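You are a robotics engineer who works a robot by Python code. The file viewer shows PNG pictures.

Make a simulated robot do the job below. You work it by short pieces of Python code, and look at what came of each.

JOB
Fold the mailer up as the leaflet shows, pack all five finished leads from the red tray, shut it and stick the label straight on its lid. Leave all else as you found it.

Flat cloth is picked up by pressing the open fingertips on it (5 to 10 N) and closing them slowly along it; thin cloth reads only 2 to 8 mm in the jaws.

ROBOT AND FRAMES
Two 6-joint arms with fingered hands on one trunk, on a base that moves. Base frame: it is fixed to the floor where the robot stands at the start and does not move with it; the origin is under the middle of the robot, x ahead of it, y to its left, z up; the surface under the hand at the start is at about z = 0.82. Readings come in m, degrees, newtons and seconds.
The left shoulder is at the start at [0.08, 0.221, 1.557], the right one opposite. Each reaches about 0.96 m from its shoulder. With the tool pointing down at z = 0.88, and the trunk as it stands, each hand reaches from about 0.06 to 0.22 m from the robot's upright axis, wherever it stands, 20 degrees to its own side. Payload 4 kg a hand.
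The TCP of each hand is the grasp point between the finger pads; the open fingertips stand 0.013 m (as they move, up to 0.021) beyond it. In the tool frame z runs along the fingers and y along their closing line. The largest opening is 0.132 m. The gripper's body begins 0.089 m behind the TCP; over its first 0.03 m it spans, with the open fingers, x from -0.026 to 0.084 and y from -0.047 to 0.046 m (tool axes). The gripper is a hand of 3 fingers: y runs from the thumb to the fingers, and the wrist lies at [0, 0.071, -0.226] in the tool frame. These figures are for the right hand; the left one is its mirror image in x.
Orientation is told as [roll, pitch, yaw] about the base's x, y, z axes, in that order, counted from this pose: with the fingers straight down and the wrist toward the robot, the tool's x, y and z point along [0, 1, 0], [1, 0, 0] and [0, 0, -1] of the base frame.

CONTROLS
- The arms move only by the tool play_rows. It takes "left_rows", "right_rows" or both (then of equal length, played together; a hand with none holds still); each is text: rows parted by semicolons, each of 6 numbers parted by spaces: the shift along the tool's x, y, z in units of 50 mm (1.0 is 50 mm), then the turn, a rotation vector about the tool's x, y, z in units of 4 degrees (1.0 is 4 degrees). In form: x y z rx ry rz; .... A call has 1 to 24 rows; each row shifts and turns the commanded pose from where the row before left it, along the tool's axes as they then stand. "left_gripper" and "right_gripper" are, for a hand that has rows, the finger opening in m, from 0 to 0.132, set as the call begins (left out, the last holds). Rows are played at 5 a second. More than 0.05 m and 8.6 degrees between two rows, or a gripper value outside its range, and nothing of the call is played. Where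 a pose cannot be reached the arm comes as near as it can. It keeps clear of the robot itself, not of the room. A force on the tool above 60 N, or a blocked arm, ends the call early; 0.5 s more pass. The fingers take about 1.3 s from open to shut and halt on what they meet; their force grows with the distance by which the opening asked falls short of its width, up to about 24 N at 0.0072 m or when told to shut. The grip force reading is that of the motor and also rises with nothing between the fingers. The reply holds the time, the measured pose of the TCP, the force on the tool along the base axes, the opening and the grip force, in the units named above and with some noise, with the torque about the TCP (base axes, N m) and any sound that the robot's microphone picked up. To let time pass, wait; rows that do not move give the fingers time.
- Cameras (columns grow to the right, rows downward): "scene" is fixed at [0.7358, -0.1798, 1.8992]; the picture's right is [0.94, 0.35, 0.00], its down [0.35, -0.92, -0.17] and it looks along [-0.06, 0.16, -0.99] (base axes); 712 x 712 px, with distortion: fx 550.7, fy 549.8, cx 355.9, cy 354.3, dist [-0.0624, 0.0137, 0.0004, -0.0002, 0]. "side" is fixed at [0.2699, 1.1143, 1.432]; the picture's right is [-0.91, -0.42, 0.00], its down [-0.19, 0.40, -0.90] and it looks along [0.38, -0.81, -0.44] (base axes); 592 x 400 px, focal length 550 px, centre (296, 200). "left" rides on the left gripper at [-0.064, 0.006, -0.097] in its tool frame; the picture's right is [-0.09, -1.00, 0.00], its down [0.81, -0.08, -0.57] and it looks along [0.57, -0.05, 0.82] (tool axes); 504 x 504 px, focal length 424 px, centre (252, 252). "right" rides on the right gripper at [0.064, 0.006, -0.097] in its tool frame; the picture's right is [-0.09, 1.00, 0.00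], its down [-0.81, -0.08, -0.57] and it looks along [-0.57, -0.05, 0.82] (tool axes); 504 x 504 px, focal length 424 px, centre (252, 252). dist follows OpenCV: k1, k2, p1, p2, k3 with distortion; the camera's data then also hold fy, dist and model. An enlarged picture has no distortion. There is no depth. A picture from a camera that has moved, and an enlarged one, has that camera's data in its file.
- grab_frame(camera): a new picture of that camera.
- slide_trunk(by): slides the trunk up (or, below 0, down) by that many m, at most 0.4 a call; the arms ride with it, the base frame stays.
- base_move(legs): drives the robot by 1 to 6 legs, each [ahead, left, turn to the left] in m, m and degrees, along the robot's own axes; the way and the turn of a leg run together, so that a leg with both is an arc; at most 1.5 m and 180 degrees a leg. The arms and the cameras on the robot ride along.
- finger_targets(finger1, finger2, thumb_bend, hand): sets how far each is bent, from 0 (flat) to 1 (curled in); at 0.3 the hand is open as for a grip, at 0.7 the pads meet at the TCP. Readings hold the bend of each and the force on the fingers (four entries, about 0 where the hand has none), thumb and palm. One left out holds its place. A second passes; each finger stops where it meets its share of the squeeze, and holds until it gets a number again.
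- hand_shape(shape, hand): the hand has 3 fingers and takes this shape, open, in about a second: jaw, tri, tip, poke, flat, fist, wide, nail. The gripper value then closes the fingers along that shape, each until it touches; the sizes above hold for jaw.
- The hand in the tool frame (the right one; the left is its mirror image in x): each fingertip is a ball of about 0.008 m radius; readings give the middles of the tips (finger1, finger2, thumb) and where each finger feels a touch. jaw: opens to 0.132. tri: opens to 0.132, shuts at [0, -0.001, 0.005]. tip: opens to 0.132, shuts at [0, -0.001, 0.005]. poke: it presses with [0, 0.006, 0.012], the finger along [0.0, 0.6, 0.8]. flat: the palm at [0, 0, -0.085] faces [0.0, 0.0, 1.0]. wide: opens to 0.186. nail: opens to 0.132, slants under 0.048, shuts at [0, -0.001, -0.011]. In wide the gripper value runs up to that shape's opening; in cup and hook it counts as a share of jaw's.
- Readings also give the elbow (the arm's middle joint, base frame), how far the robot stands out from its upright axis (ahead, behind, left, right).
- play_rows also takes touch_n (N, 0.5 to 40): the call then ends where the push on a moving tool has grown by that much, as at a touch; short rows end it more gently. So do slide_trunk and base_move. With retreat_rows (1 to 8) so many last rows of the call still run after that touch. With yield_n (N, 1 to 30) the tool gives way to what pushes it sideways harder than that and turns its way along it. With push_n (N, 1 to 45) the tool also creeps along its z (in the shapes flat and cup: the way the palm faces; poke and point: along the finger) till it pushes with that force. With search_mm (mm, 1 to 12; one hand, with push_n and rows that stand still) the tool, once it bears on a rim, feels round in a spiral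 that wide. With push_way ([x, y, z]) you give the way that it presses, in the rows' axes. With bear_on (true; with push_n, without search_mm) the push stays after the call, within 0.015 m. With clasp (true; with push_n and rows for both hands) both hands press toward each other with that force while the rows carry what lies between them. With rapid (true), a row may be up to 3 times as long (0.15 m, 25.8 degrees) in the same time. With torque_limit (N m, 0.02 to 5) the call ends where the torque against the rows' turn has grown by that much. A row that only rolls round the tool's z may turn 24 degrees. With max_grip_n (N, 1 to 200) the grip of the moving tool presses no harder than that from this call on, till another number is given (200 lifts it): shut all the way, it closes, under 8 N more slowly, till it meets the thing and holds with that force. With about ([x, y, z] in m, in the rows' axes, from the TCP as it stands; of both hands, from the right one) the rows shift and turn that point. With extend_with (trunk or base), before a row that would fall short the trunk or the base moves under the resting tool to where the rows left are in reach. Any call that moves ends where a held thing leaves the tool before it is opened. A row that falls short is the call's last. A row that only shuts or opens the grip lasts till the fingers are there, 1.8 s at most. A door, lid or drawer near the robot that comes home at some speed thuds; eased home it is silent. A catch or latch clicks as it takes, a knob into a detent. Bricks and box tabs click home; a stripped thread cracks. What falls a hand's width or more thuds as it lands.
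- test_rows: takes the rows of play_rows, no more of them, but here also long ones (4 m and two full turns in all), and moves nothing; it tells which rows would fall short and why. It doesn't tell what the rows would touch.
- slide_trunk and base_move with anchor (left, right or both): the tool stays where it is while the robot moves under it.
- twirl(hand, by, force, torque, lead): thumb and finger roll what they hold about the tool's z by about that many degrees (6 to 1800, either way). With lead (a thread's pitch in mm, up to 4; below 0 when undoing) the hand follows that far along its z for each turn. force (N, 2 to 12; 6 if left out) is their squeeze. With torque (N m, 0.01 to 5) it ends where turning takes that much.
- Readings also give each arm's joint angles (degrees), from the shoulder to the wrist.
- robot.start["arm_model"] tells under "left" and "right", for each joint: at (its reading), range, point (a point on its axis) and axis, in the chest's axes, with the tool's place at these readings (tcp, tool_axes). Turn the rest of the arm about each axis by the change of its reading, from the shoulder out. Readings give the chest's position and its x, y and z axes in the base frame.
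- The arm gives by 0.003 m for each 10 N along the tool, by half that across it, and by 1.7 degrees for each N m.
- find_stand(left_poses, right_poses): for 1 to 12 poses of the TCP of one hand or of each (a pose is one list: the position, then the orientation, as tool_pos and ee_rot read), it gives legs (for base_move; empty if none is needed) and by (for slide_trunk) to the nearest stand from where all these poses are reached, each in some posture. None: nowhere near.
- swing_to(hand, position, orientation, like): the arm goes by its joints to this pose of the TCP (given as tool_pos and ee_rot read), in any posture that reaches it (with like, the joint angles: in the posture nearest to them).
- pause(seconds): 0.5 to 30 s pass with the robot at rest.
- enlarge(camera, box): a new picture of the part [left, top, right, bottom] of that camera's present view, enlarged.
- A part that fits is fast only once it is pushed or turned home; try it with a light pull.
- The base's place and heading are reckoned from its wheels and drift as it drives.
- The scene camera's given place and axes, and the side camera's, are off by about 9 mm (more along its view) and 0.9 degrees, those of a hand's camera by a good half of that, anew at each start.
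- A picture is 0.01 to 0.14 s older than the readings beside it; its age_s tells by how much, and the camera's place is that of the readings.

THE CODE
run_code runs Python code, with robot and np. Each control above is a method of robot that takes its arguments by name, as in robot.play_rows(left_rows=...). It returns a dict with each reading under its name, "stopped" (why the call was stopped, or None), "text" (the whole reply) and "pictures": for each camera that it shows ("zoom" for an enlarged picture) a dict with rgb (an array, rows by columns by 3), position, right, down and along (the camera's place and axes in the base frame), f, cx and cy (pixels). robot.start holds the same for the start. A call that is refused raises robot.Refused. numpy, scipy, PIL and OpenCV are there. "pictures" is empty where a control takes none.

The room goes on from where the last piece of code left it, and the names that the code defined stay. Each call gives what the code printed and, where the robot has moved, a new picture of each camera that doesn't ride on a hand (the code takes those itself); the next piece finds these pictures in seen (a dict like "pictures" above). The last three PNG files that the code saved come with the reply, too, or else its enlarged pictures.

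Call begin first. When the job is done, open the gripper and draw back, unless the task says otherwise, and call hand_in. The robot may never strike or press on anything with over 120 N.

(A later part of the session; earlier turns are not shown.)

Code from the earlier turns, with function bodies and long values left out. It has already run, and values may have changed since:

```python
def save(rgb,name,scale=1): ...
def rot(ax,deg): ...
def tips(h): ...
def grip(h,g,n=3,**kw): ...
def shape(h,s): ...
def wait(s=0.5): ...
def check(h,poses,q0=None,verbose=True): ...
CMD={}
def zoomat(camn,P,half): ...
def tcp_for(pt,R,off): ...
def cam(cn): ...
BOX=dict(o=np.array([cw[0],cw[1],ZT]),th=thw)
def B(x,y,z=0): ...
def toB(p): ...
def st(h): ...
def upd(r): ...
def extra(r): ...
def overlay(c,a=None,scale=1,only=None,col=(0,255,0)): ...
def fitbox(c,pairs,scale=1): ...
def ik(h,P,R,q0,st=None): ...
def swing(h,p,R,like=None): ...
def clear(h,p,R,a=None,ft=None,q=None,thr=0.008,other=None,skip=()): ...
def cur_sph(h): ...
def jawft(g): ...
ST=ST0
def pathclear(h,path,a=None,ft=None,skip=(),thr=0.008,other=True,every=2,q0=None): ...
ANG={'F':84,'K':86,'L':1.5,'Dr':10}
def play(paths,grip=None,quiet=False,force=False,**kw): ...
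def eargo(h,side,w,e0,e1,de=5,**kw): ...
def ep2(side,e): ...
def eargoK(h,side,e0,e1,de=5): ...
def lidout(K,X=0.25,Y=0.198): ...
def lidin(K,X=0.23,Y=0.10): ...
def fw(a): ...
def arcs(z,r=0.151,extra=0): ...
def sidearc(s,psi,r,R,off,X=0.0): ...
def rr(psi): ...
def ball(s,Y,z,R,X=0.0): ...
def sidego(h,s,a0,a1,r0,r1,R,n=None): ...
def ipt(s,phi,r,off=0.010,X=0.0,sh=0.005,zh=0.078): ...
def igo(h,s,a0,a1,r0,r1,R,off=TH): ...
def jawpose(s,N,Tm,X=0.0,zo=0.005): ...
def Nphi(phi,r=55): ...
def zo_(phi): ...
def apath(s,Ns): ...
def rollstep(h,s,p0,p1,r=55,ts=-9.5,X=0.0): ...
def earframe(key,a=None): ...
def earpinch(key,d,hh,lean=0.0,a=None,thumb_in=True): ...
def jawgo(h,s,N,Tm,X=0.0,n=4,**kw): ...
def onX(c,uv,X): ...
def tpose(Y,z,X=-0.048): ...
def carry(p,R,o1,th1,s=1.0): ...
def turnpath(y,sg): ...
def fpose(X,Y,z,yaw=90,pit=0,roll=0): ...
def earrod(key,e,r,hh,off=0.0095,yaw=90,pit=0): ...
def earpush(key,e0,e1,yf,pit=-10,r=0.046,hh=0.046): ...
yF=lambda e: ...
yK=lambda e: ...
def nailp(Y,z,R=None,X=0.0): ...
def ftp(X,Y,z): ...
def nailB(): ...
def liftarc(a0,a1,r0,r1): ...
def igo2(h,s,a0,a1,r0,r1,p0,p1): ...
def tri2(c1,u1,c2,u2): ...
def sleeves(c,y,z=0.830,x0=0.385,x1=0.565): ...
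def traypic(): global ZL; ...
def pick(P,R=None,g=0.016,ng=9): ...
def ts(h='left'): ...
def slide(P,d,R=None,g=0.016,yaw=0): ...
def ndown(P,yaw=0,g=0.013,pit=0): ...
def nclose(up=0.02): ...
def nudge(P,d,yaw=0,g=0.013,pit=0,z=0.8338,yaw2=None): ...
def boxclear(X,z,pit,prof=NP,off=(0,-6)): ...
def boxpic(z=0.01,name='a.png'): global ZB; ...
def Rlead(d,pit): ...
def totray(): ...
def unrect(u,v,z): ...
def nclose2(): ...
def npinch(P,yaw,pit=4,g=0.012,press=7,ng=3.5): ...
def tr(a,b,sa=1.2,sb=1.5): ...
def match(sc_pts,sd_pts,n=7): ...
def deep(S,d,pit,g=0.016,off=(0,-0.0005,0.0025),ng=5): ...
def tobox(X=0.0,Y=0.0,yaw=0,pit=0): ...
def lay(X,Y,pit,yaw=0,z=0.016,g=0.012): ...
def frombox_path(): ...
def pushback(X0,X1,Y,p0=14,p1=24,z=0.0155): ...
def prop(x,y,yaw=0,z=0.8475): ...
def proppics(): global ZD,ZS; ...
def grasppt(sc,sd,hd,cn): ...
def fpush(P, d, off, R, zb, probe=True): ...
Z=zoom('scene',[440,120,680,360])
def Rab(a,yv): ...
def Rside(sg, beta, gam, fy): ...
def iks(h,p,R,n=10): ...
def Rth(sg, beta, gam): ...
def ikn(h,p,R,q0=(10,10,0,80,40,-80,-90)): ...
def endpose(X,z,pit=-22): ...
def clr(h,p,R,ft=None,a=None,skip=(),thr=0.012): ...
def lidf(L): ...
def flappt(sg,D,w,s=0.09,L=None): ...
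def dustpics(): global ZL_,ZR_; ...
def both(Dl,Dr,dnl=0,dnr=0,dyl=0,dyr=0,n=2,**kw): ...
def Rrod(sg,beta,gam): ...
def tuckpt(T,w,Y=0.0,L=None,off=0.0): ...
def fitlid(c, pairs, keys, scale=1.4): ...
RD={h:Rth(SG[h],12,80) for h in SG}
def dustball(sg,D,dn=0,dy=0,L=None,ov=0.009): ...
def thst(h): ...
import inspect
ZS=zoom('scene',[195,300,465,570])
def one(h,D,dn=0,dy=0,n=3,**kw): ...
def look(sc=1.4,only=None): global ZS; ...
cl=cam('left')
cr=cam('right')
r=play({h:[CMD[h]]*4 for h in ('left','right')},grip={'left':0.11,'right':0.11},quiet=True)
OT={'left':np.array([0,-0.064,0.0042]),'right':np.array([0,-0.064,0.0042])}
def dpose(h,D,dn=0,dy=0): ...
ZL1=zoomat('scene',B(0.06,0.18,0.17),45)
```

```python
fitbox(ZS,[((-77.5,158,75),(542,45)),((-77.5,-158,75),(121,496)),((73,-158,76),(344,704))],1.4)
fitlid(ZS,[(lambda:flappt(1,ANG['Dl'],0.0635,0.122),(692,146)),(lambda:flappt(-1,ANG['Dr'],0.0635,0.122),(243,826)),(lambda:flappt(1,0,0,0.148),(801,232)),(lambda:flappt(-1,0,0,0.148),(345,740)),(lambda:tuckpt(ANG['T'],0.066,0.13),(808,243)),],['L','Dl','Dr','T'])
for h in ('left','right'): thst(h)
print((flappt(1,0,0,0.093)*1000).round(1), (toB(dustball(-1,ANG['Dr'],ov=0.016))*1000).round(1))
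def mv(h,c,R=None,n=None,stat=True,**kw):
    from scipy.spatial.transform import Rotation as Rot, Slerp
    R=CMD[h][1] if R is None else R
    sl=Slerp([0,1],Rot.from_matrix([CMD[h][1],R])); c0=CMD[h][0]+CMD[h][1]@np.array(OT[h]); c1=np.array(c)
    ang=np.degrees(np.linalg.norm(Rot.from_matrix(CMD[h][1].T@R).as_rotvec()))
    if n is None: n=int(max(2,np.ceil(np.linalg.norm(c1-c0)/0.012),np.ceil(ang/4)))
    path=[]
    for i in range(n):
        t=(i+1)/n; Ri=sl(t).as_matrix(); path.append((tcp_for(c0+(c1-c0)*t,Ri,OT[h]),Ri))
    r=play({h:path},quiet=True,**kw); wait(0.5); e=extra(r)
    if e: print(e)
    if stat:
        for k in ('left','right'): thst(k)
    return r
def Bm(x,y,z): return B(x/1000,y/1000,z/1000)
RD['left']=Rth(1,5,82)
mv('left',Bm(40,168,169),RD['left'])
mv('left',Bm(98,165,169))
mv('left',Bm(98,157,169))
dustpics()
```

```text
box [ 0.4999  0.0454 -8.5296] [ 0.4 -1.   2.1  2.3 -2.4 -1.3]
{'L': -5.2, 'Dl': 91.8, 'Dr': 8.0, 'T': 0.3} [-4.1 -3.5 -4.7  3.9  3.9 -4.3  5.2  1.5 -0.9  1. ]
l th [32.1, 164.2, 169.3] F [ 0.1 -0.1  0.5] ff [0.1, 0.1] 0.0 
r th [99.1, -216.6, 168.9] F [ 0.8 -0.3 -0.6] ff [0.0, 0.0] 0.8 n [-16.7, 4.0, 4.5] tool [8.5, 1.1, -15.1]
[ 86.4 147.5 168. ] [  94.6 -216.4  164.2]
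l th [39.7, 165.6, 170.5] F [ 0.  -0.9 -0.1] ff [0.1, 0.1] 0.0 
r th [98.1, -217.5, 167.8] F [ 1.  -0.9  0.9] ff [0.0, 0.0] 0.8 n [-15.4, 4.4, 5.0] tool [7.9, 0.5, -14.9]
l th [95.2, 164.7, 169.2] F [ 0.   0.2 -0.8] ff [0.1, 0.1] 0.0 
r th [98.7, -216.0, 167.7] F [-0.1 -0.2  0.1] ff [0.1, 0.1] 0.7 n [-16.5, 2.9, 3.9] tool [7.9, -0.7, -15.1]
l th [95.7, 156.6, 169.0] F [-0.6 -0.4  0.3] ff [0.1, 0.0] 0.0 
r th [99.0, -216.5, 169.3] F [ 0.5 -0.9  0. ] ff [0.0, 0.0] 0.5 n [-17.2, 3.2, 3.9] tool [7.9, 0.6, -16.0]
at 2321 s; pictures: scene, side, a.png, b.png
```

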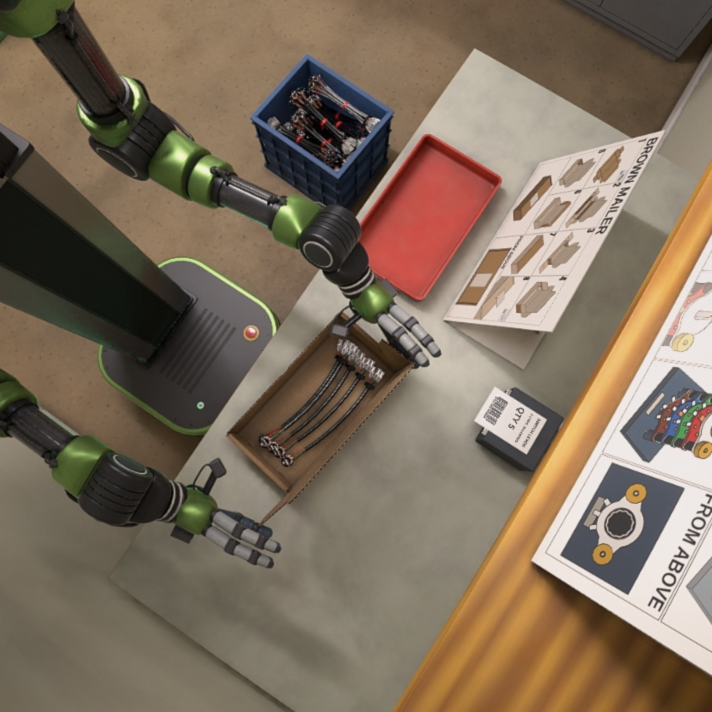

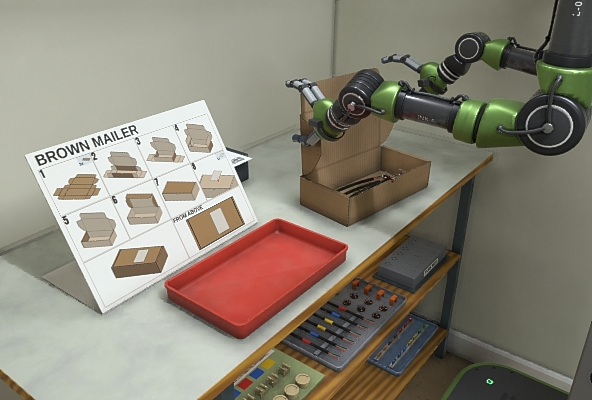

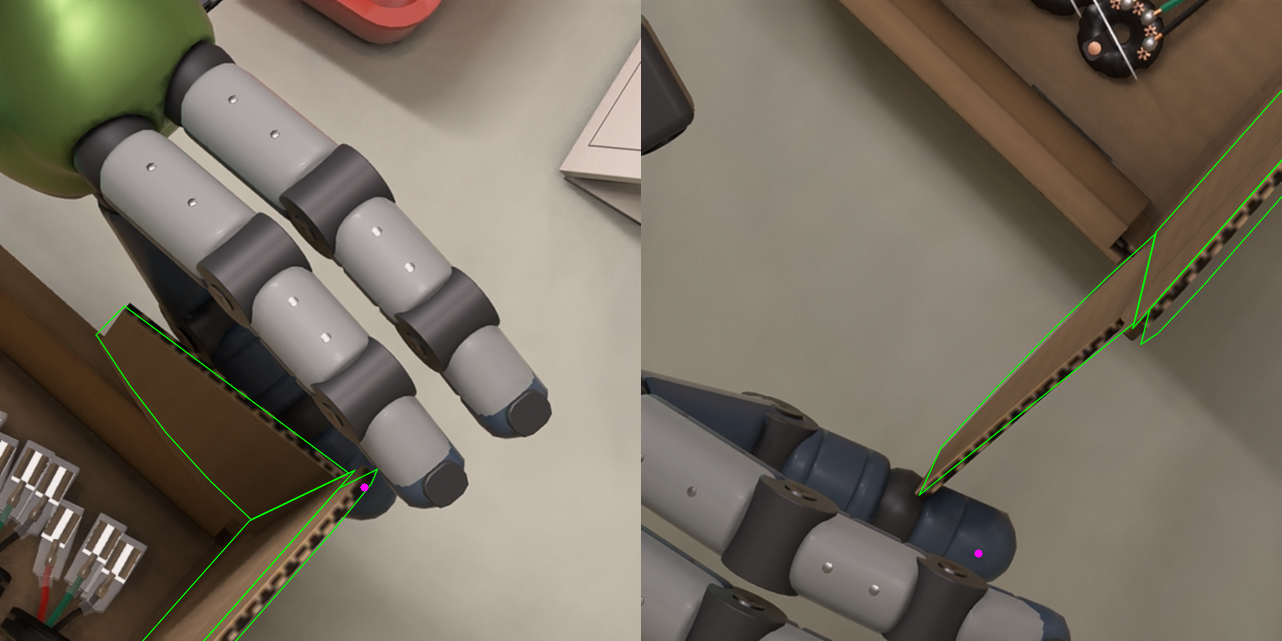

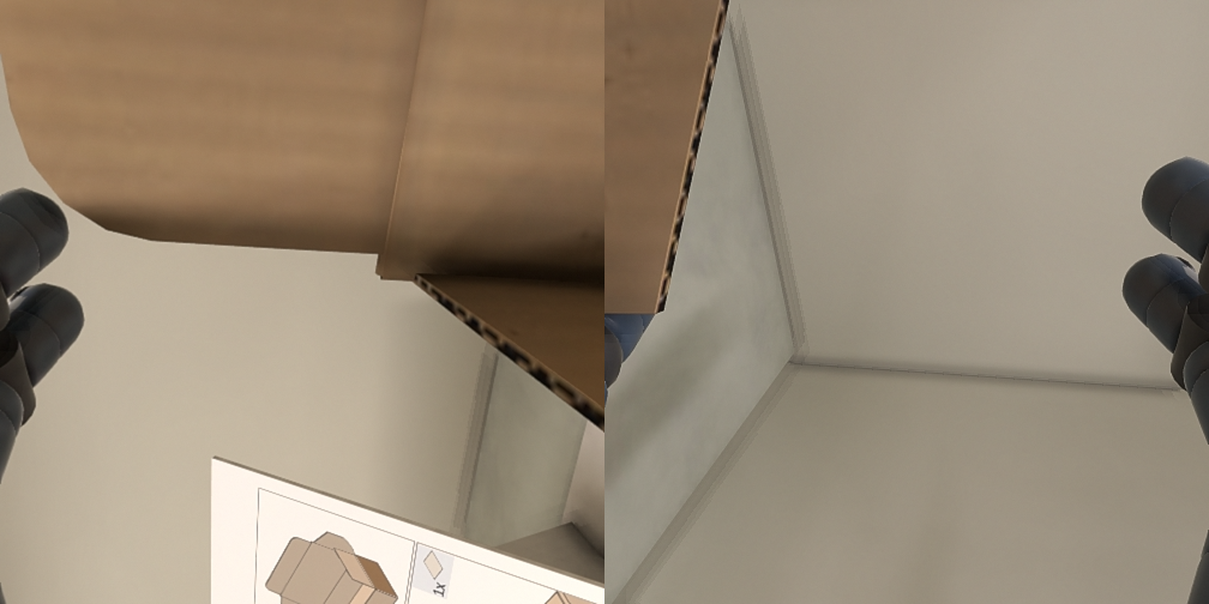

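```python
mv('left',Bm(101,156,176),stat=False)
RD['right']=Rth(-1,10,79)
one('right',15,-0.004,0)
one('right',28,-0.004,0)
one('right',42,-0.004,0)
ANG['Dr']=42
dustpics()
```

```text
l th [98.4, 156.1, 175.3] F [-0.2  0.3 -0.7] ff [0.0, 0.1] 0.9 n [-12.6, -6.3, 1.8] tool [-8.0, 0.9, -11.8]
r th [90.4, -214.4, 166.8] F [-0.4 -1.9  0.9] ff [0.1, 0.0] 1.7 n [-15.9, 4.7, 3.1] tool [8.2, 0.3, -15.2]
l th [99.1, 156.3, 175.0] F [-1.1  3.3 -0.5] ff [0.0, 0.0] 3.1 n [-11.8, -6.3, 2.1] tool [-7.9, 1.3, -11.0]
r th [77.0, -210.5, 167.3] F [ 0.1 -3.3  0.1] ff [0.1, 0.0] 3.4 n [-16.3, 3.0, 2.7] tool [6.6, -0.3, -16.1]
l th [100.7, 159.2, 175.7] F [ 1.5  5.7 -0.9] ff [0.0, 0.1] 5.0 n [-12.1, -6.5, 1.5] tool [-7.2, 1.0, -11.2]
r th [64.1, -201.8, 167.3] F [-0.3 -4.9 -0.2] ff [0.0, 0.1] 5.5 n [-16.6, 3.4, 4.2] tool [6.5, 1.4, -16.7]
at 2328 s; pictures: scene, side, a.png, b.png
```

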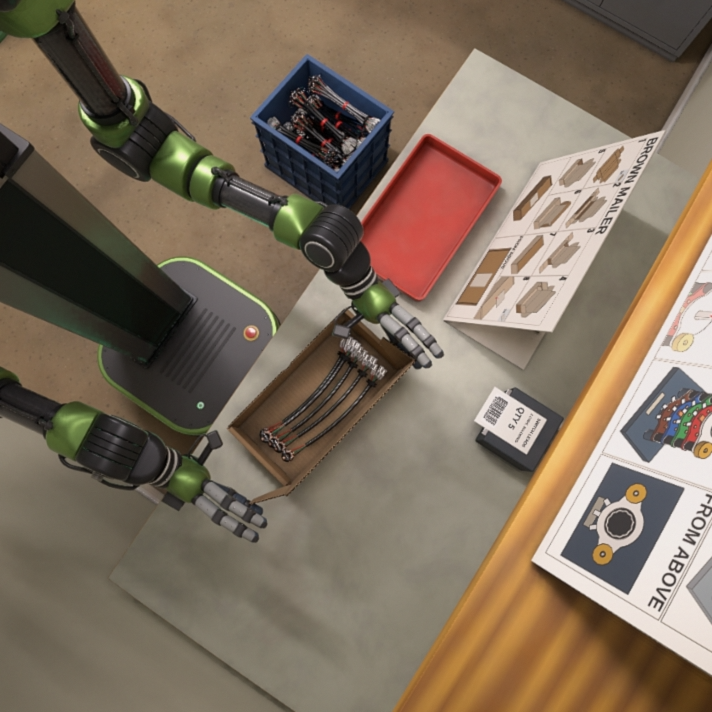

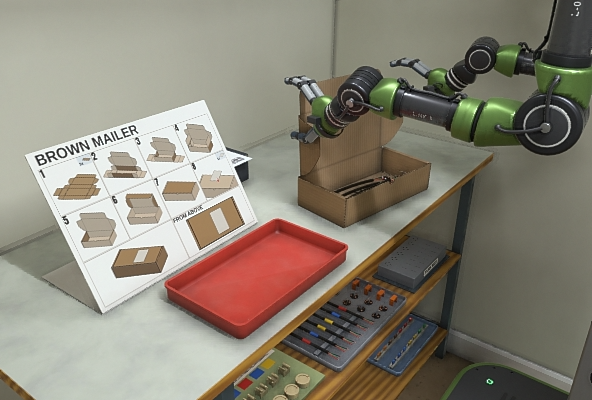

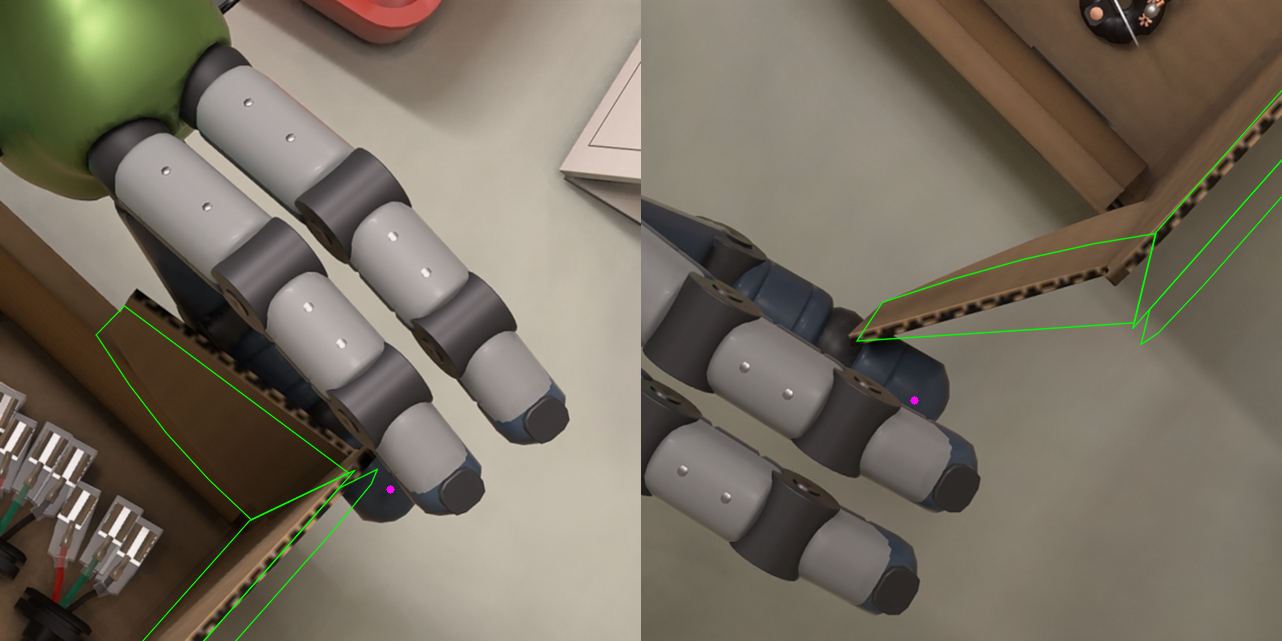

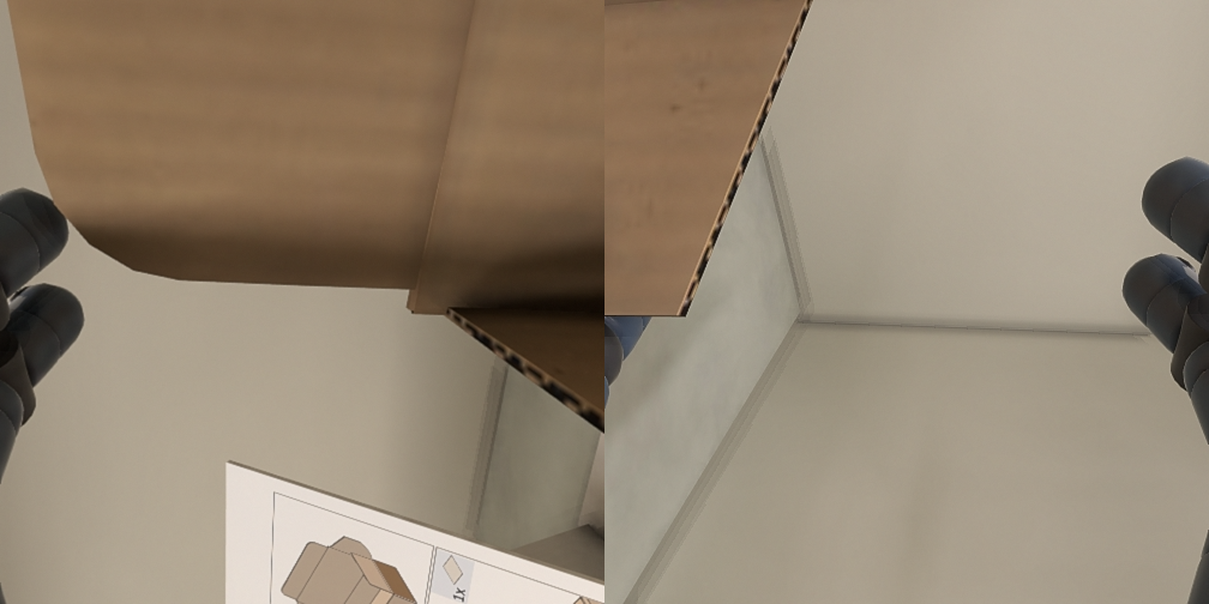

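```python
one('right',55,-0.004,-0.001)
one('right',68,-0.004,-0.002)
RD['right']=Rth(-1,7,80)
one('right',80,-0.004,-0.002)
ANG['Dr']=80
dustpics()
```

```text
l th [98.3, 157.7, 174.9] F [ 0.7  4.2 -0.4] ff [0.1, 0.1] 4.5 n [-11.0, -6.4, 2.8] tool [-7.5, 1.4, -11.2]
r th [53.5, -189.4, 167.5] F [-1.4 -4.7  0.9] ff [0.1, 0.0] 4.0 n [-15.7, 3.9, 3.8] tool [6.9, 1.1, -15.7]
l th [99.3, 157.4, 174.6] F [ 1.1  3.2 -0.5] ff [0.1, 0.0] 3.0 n [-13.4, -5.2, 1.3] tool [-7.3, 0.6, -12.5]
r th [48.3, -175.8, 169.2] F [-1.6 -2.6  0.9] ff [0.0, 0.1] 2.3 n [-18.0, 4.9, 3.9] tool [8.3, 1.0, -17.7]
l th [98.5, 157.1, 174.2] F [0.6 2.4 0. ] ff [0.1, 0.0] 2.4 n [-12.3, -6.5, 0.5] tool [-8.4, -0.3, -11.8]
r th [45.9, -164.1, 168.6] F [-0.4 -1.8  0.7] ff [0.0, 0.0] 1.8 n [-18.5, 6.4, 3.1] tool [8.4, 1.1, -17.4]
at 2333 s; pictures: scene, side, a.png, b.png
```

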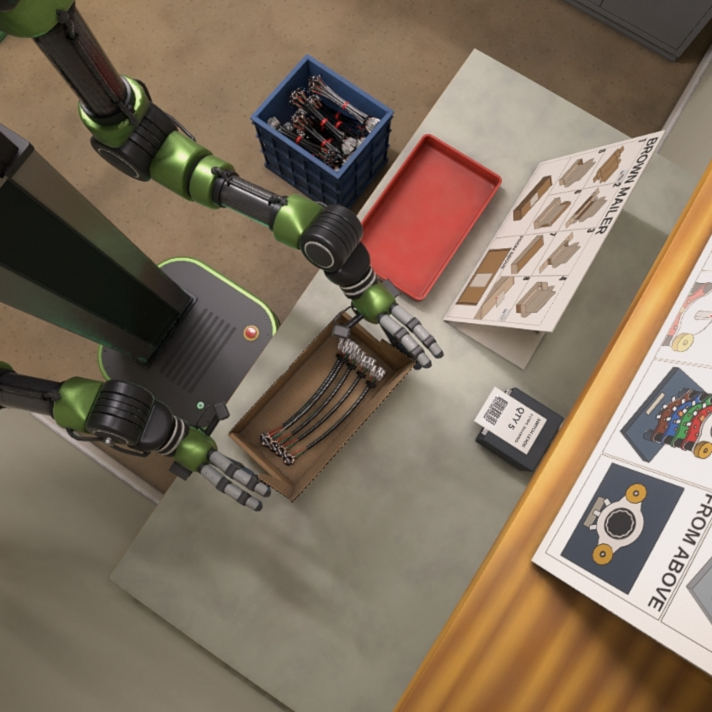

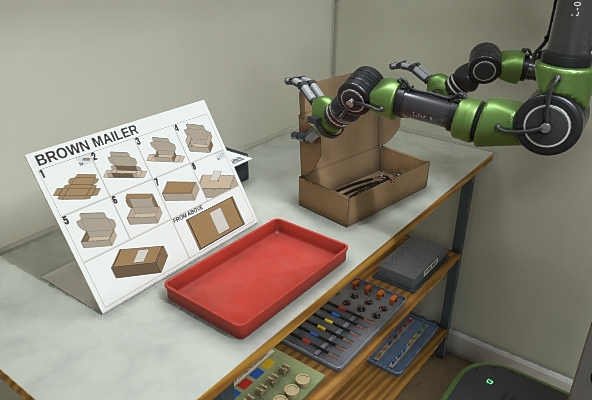

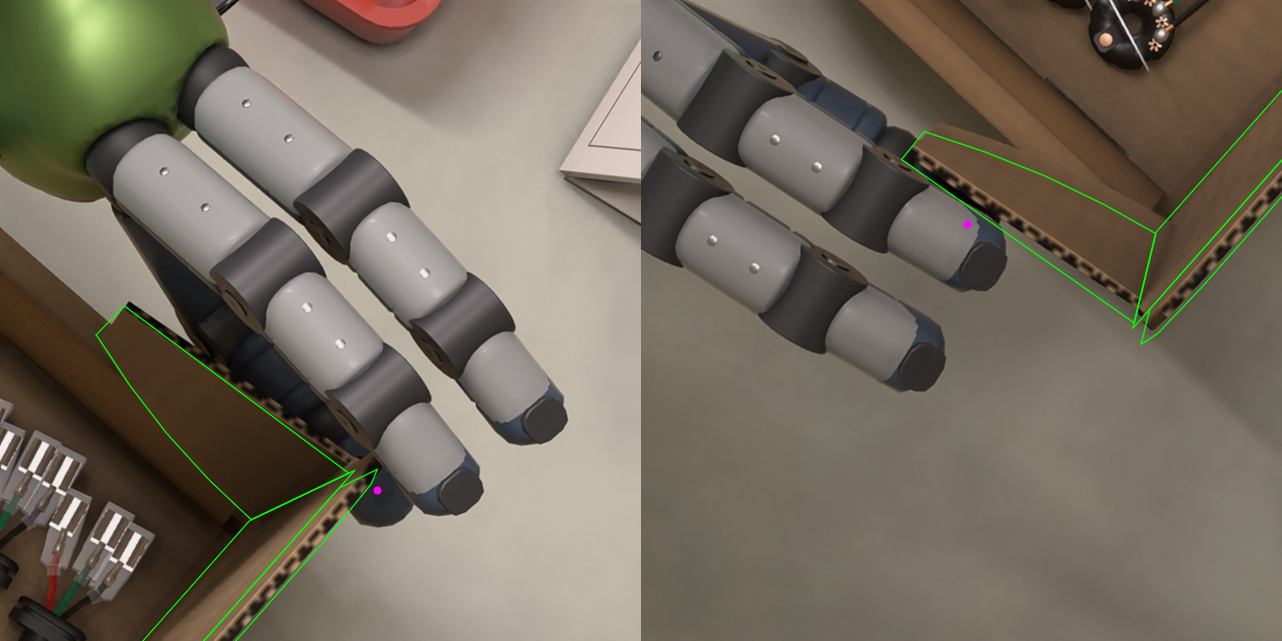

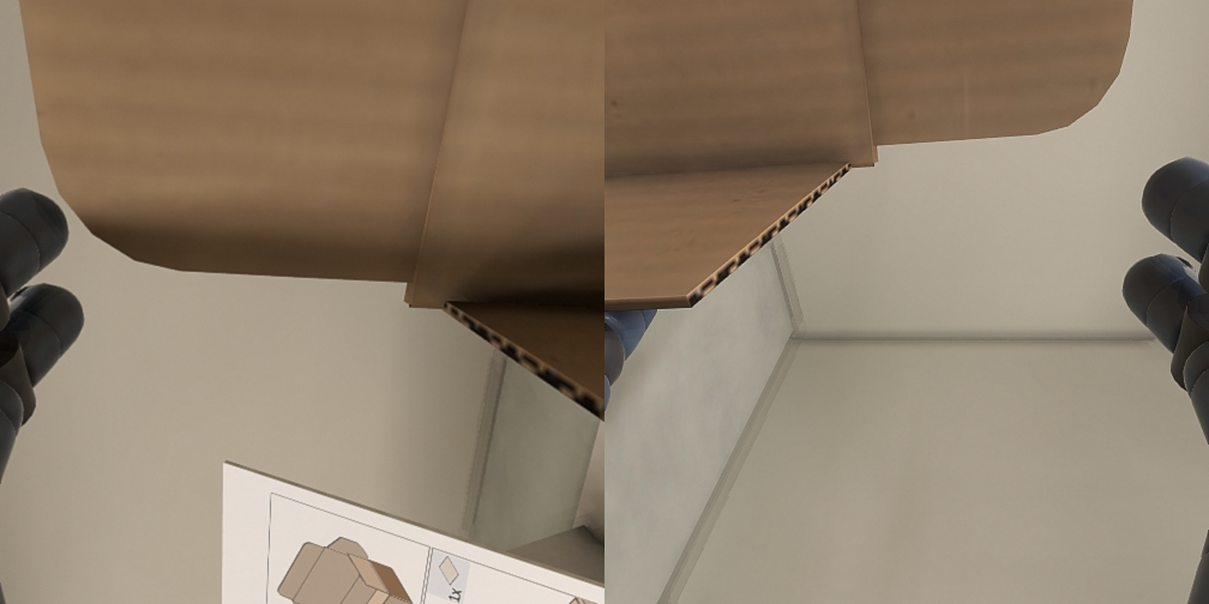

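```python
RD['right']=Rth(-1,5,83); one('right',92,-0.003,-0.003)
RD['right']=Rth(-1,5,92); one('right',106,-0.003,-0.004)
RD['right']=Rth(-1,5,100); one('right',120,-0.002,-0.005)
RD['right']=Rth(-1,5,104); one('right',130,-0.001,-0.006)
ANG['Dr']=128
dustpics()
```

```text
l th [99.9, 156.2, 174.3] F [-0.   1.8 -0.5] ff [0.1, 0.0] 2.5 n [-12.5, -4.9, 1.1] tool [-7.3, 0.5, -10.5]
r th [43.2, -154.0, 171.2] F [-0.2 -3.   0.2] ff [0.0, 0.1] 1.9 n [-0.3, 6.4, -0.5] tool [6.6, -0.3, 1.6]
l th [98.4, 156.7, 174.3] F [0.6 2.3 0.8] ff [0.1, 0.0] 2.2 n [-11.8, -6.4, 1.0] tool [-8.2, 0.4, -11.2]
r th [42.8, -140.1, 171.6] F [ 0.5 -2.6  0.2] ff [0.0, 0.0] 2.0 n [2.5, 6.9, -0.5] tool [7.1, 0.0, 1.0]
l th [98.3, 156.8, 174.3] F [0.6 2.5 0.4] ff [0.0, 0.0] 2.2 n [-12.2, -6.9, -0.1] tool [-8.8, -0.7, -11.5]
r th [47.2, -131.1, 170.2] F [-0.1 -2.7  0. ] ff [0.0, 0.0] 2.2 n [4.8, 6.1, -2.8] tool [6.6, -2.3, 3.3]
l th [98.6, 157.1, 174.7] F [1.  3.7 0.8] ff [0.0, 0.0] 2.7 n [-11.5, -5.1, -0.0] tool [-6.9, -0.6, -11.0]
r th [49.3, -123.6, 170.4] F [-1.3 -3.   1.1] ff [0.1, 0.1] 2.4 n [8.6, 4.7, -6.3] tool [6.4, -5.5, 7.1]
at 2339 s; pictures: scene, side, a.png, b.png
```

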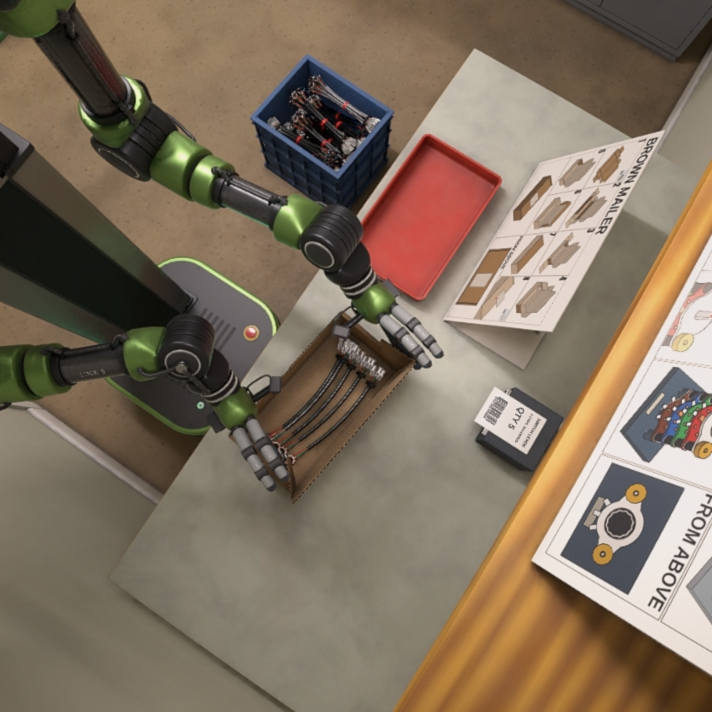

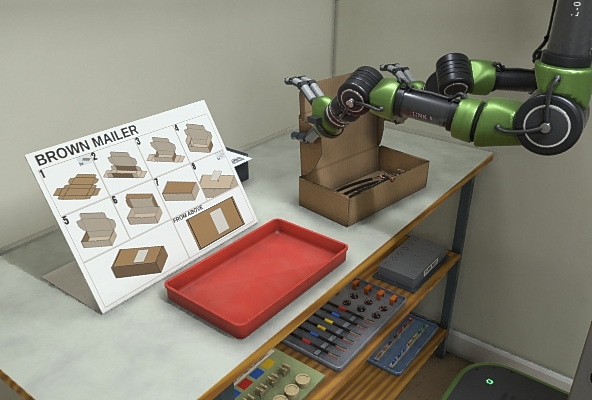

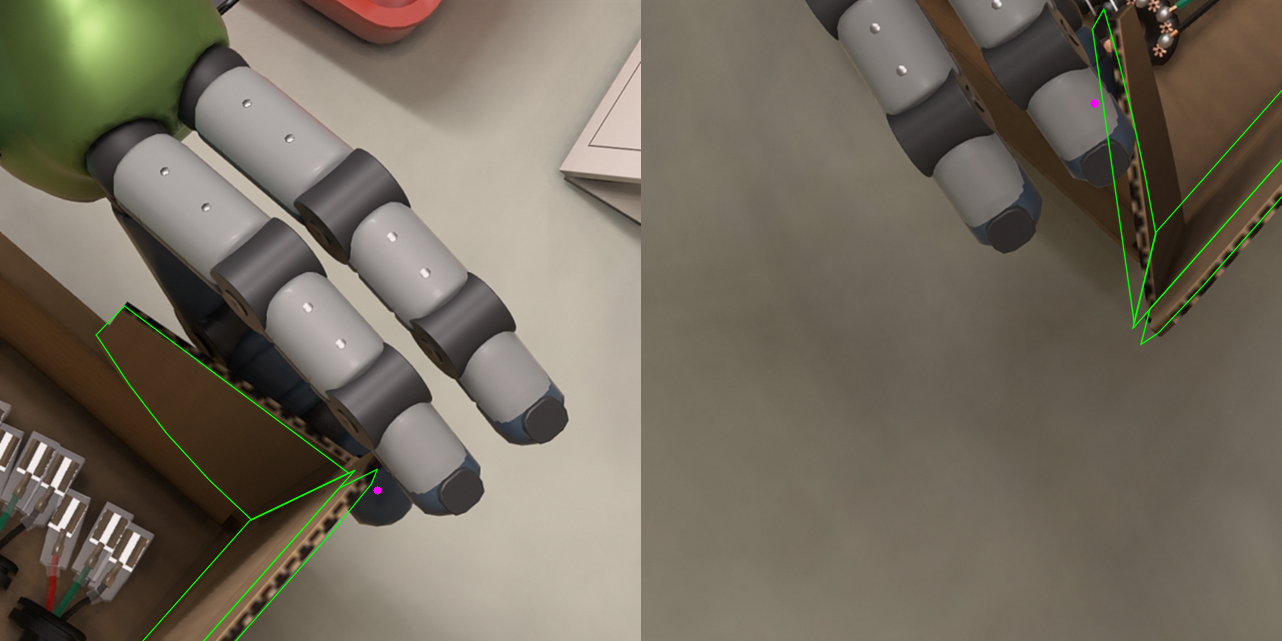

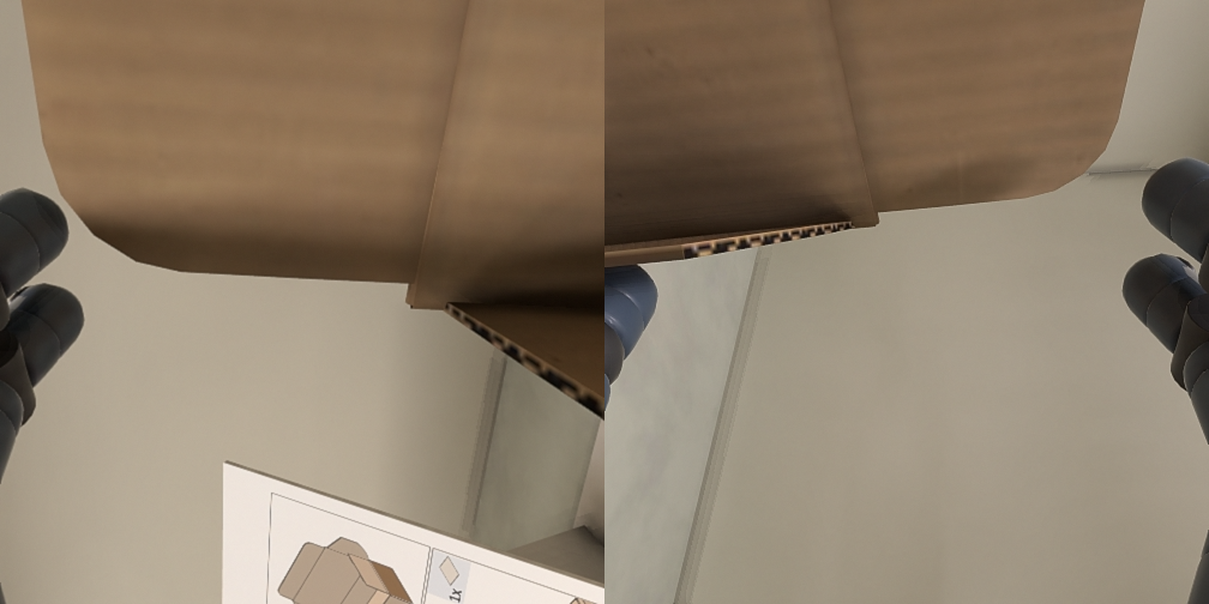

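```python
one('right',130,-0.001,-0.008)
RD['right']=Rth(-1,5,95); one('right',110,0.0,-0.002)
RD['right']=Rth(-1,5,85); one('right',85,0.0,0.008)
mv('left',Bm(100,175,176),stat=False)
mv('right',Bm(20,-185,175),stat=False)
ANG['Dr']=90
look()
```

```text
l th [98.5, 157.1, 174.4] F [ 0.1  2.1 -0.2] ff [0.0, 0.0] 2.4 n [-11.4, -5.5, 2.0] tool [-7.3, 1.4, -11.0]
r th [48.3, -120.7, 170.1] F [-0.2 -1.7  0.1] ff [0.0, 0.1] 2.0 n [8.7, 4.3, -6.8] tool [6.0, -6.0, 7.3]
l th [97.8, 156.3, 174.4] F [-0.9  0.9  0.1] ff [0.0, 0.1] 0.9 n [-11.1, -6.1, 1.6] tool [-8.2, 0.9, -11.3]
r th [41.0, -141.5, 169.7] F [-0.9 -0.9  1.3] ff [0.1, 0.1] 0.6 n [3.2, 8.3, -0.5] tool [8.4, -0.2, 1.8]
l th [99.5, 156.0, 175.3] F [ 0.   0.4 -0.4] ff [0.0, 0.1] 0.5 n [-11.9, -6.6, 2.6] tool [-8.6, 1.8, -11.0]
r th [39.5, -169.5, 170.0] F [-0.3 -0.8  0.1] ff [0.0, 0.0] 0.0
at 2347 s; pictures: scene, side, a.png, b.png
```

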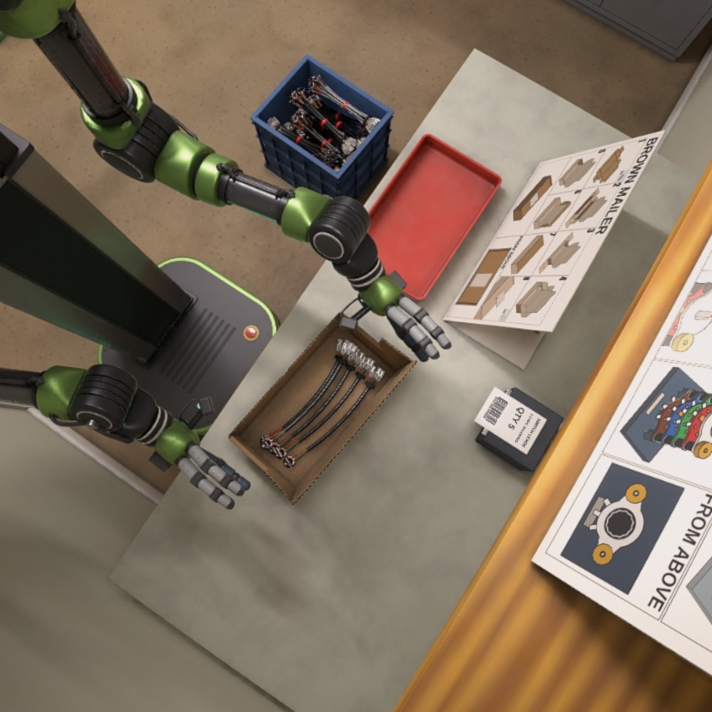

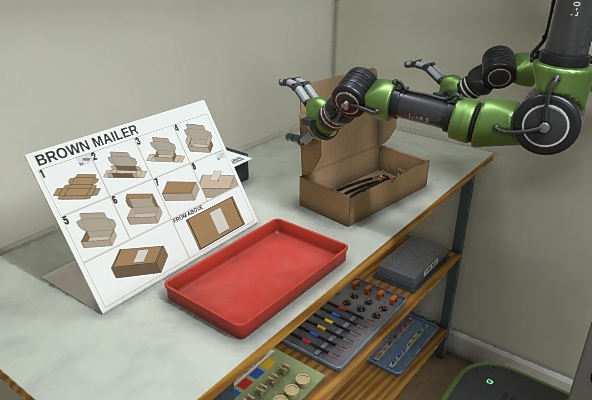

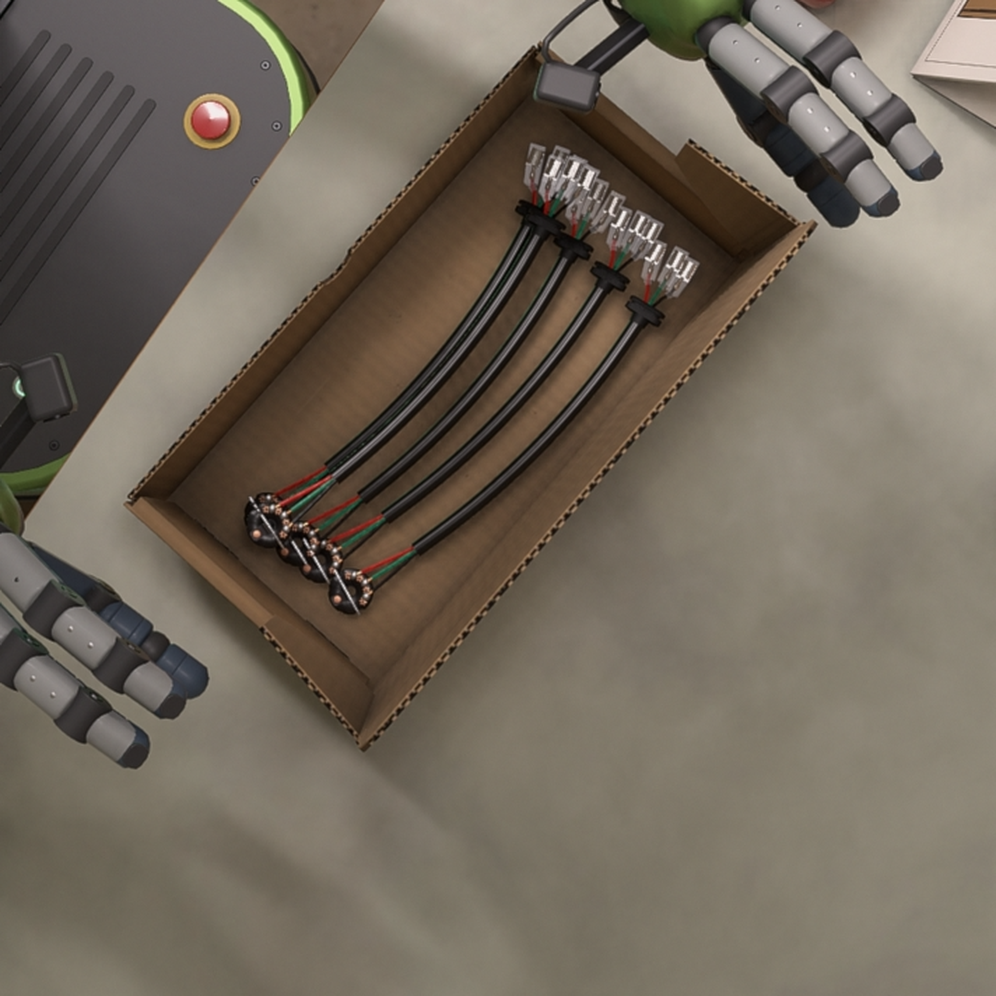

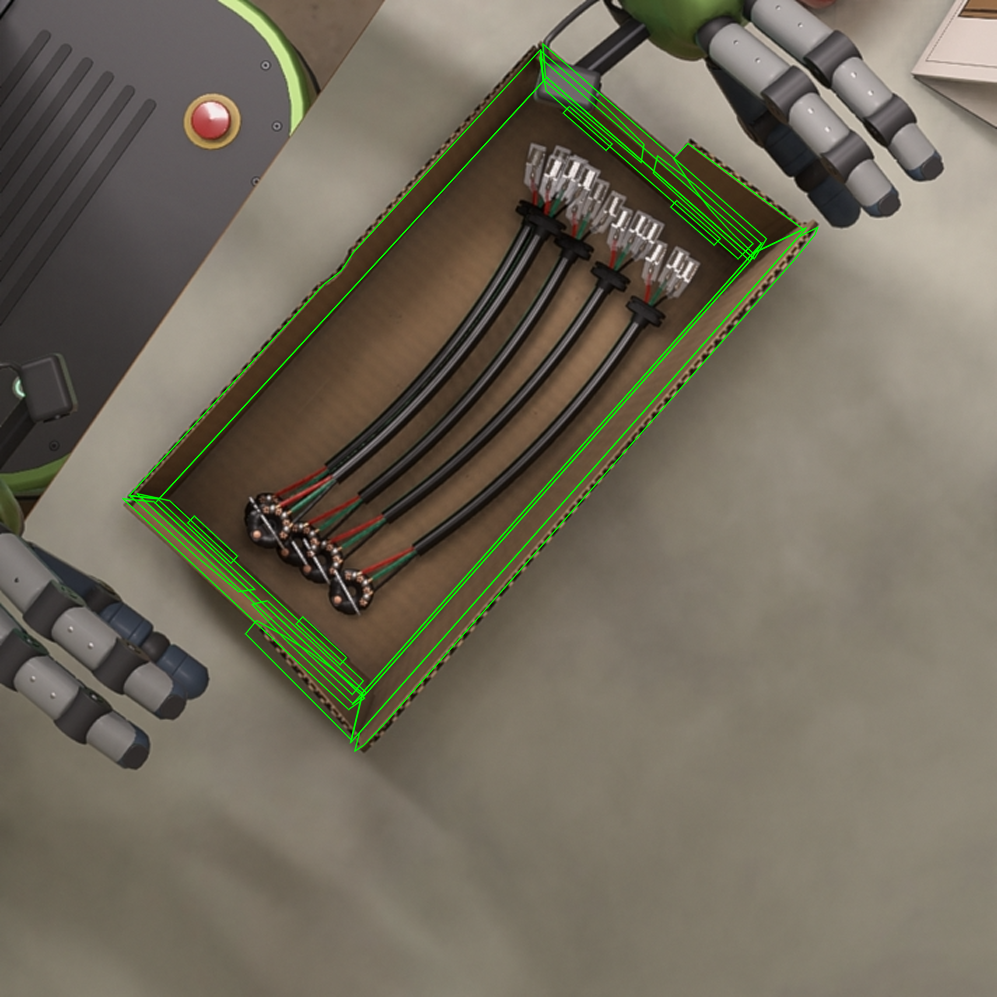

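```python
fitbox(ZS,[((-77.5,158,75),(538,43)),((-77.5,-158,75),(127,502))],1.4)
fitlid(ZS,[(lambda:flappt(1,ANG['Dl'],0.0635,0.122),(692,141)),(lambda:flappt(-1,ANG['Dr'],0.0635,0.122),(262,628)),(lambda:flappt(1,0,0,0.148),(801,226)),(lambda:flappt(-1,0,0,0.148),(361,742)),(lambda:tuckpt(ANG['T'],0.066,0.13),(806,238)),],['L','Dl','Dr','T'])
def Rp(sg,beta,psi=0,roll=0):
    b=np.radians(beta); a=np.array([np.cos(b),0,-np.sin(b)]); R=Rab(a,np.array([0,sg*1.0,0]))
    return rot([0,0,1],BOX['th'])@R@rot([1,0,0],psi)@rot([0,0,1],roll)
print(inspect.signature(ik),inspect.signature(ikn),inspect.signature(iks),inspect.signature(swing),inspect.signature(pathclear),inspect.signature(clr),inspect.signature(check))
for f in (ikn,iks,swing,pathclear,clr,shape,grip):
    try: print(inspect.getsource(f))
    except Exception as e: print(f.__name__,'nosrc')
```

```text
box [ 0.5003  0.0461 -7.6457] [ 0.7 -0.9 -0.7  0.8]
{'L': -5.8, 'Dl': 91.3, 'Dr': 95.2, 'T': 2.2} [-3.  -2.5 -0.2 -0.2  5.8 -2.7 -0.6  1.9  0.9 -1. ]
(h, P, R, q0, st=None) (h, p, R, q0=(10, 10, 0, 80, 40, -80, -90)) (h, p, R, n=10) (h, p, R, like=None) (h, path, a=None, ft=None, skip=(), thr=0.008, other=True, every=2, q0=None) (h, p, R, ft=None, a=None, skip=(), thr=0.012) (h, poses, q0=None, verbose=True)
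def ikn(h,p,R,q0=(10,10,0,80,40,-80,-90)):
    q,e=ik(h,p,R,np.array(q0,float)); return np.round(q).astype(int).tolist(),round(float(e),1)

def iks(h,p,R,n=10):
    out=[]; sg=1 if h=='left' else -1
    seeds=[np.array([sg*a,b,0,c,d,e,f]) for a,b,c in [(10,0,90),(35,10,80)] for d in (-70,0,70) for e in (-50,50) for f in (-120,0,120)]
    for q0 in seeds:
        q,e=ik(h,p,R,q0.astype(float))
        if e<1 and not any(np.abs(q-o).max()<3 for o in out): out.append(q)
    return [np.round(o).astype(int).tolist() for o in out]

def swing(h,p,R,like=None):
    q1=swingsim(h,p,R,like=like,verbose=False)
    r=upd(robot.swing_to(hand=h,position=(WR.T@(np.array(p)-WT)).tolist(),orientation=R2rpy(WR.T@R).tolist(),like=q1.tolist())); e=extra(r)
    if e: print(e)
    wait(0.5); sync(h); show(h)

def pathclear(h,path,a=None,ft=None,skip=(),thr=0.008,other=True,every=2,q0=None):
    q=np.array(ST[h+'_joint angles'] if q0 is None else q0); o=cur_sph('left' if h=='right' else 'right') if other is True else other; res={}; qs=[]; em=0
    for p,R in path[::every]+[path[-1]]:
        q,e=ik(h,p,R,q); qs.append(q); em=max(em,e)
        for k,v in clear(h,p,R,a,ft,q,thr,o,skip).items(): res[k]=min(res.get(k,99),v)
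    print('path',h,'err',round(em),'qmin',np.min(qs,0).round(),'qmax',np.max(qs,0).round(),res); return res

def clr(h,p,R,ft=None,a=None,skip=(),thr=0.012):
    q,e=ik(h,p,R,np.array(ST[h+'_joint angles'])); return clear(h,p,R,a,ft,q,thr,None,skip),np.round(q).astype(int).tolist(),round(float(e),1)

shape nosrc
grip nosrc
at 2347 s; pictures: none, as the robot has not moved
```

```python
OW=np.array([0,-0.103,-0.013])
print(ST['left_joint angles'],ST['right_joint angles'])
for nm,c,b in [('A0',(105,0,300),-12),('A1',(25,0,225),-12),('B0',(40,0,250),75),('B1',(-60,0,180),60),('B2',(-80,0,100),45),('B2b',(-80,0,100),30)]:
    R=Rp(1,b); print(nm,iks('left',tcp_for(Bm(*c),R,OW),R))
for nm,c,b in [('S',(88,0,60),90),('S2',(88,0,60),108),('S3',(88,0,60),75)]:
    R=Rp(-1,b); print(nm,iks('right',tcp_for(Bm(*c),R,OW),R))
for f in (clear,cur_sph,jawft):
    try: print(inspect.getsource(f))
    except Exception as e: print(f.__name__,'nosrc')
```

```text
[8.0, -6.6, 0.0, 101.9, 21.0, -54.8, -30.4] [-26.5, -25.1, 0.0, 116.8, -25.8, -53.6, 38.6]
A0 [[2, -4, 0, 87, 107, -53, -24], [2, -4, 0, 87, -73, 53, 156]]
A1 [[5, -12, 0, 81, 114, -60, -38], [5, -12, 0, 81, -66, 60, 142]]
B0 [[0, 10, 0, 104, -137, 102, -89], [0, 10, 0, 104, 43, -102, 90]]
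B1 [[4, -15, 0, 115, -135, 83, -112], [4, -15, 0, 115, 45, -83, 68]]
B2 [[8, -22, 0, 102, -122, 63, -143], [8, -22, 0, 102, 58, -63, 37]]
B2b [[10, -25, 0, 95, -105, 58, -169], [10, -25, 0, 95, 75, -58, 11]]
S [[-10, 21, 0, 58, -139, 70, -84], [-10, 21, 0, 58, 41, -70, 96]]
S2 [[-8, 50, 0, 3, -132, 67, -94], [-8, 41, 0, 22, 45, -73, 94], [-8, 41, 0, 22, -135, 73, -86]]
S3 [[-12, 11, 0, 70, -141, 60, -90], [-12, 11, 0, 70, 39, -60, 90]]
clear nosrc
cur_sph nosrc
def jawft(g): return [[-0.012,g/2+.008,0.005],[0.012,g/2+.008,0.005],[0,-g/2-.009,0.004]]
at 2347 s; pictures: none, as the robot has not moved
```

```python
from scipy.spatial.transform import Rotation as Rot, Slerp
FW=[[-0.012,0.102,-0.013],[0.012,0.102,-0.013],[0,-0.103,-0.013]]
def seg(p0,R0_,p1,R1,step=0.025,dst=6):
    sl=Slerp([0,1],Rot.from_matrix([R0_,R1])); ang=np.degrees(np.linalg.norm(Rot.from_matrix(R0_.T@R1).as_rotvec()))
    n=int(max(1,np.ceil(np.linalg.norm(p1-p0)/step),np.ceil(ang/dst)))
    return [(p0+(p1-p0)*(i+1)/n,sl((i+1)/n).as_matrix()) for i in range(n)]
def route(h,wps,step=0.025,dst=6):
    p,R=CMD[h]; out=[]
    for p1,R1 in wps:
        R1=R if R1 is None else R1; out+=seg(p,R,np.array(p1),R1,step,dst); p,R=np.array(p1),R1
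    return out
def run(h,path,**kw):
    for i in range(0,len(path),22):
        r=play({h:path[i:i+22]},quiet=True,**kw); e=extra(r)
        if e: print(e)
        if r['stopped']: print('STOP',r['stopped']); return r
    wait(0.5); return r
Rr_=Rth(-1,8,55)
pr=route('right',[(tcp_for(Bm(-20,-245,165),Rr_,OT['right']),Rr_)])
pathclear('right',pr,ft=jawft(0.11))
RA=Rp(1,-12)
pl=route('left',[(CMD['left'][0]+Bm(-110,15,20)-Bm(0,0,0),None),(tcp_for(Bm(10,10,315),RA,OW),RA)])
pathclear('left',pl,ft=jawft(0.11))
print(len(pr),len(pl))
```

```text
path right err 0 qmin [-19. -30.   0. 118. -16. -64. -55.] qmax [ 20. -27.   0. 120.  33. -47.  23.] {}
path left err 0 qmin [  8. -21.   0. 102.  22. -67. -40.] qmax [ 20.  -9.   0. 117. 105. -56. -21.] {}
6 21
at 2347 s; pictures: none, as the robot has not moved
```

```python
run('right',pr); run('left',pl)
r=upd(robot.hand_shape(shape='wide',hand='left')); print(extra(r)); wait(0.5)
print(ST['left_fingertips'],ST['left_finger_gap'],ST['left_joint angles']); st('left')
cr=cam('right'); cl=cam('left')
save(np.hstack([overlay(cl,None,1.2,only=['L','T','Dl','Dr']),overlay(cr,None,1.2,only=['L','T','Dl','Dr'])]),'b.png',1)
Z=zoomat('scene',tips('left')[2],70); save(overlay(Z,None,1.2,only=['L','T']),'a.png')
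```

```text
Traceback (most recent call last):
  File "code256", line 1, in <module>
    run('right',pr); run('left',pl)
    ~~~^^^^^^^^^^^^
  File "code255", line 14, in run
    r=play({h:path[i:i+22]},quiet=True,**kw); e=extra(r)
  File "code57", line 19, in play
    if 'out of reach' in r['text']: raise Exception('fell short: '+extra(r))
                                    ^^^^^^^^^^^^^^^^^^^^^^^^^^^^^^^^^^^^^^^^
Exception: fell short: right hand out of reach, approached as far as the arm can: row 6 (row 6: the arm would meet the robot's body; short by 0.01 m and 5.0 degrees)
at 2348 s; pictures: scene, side
```

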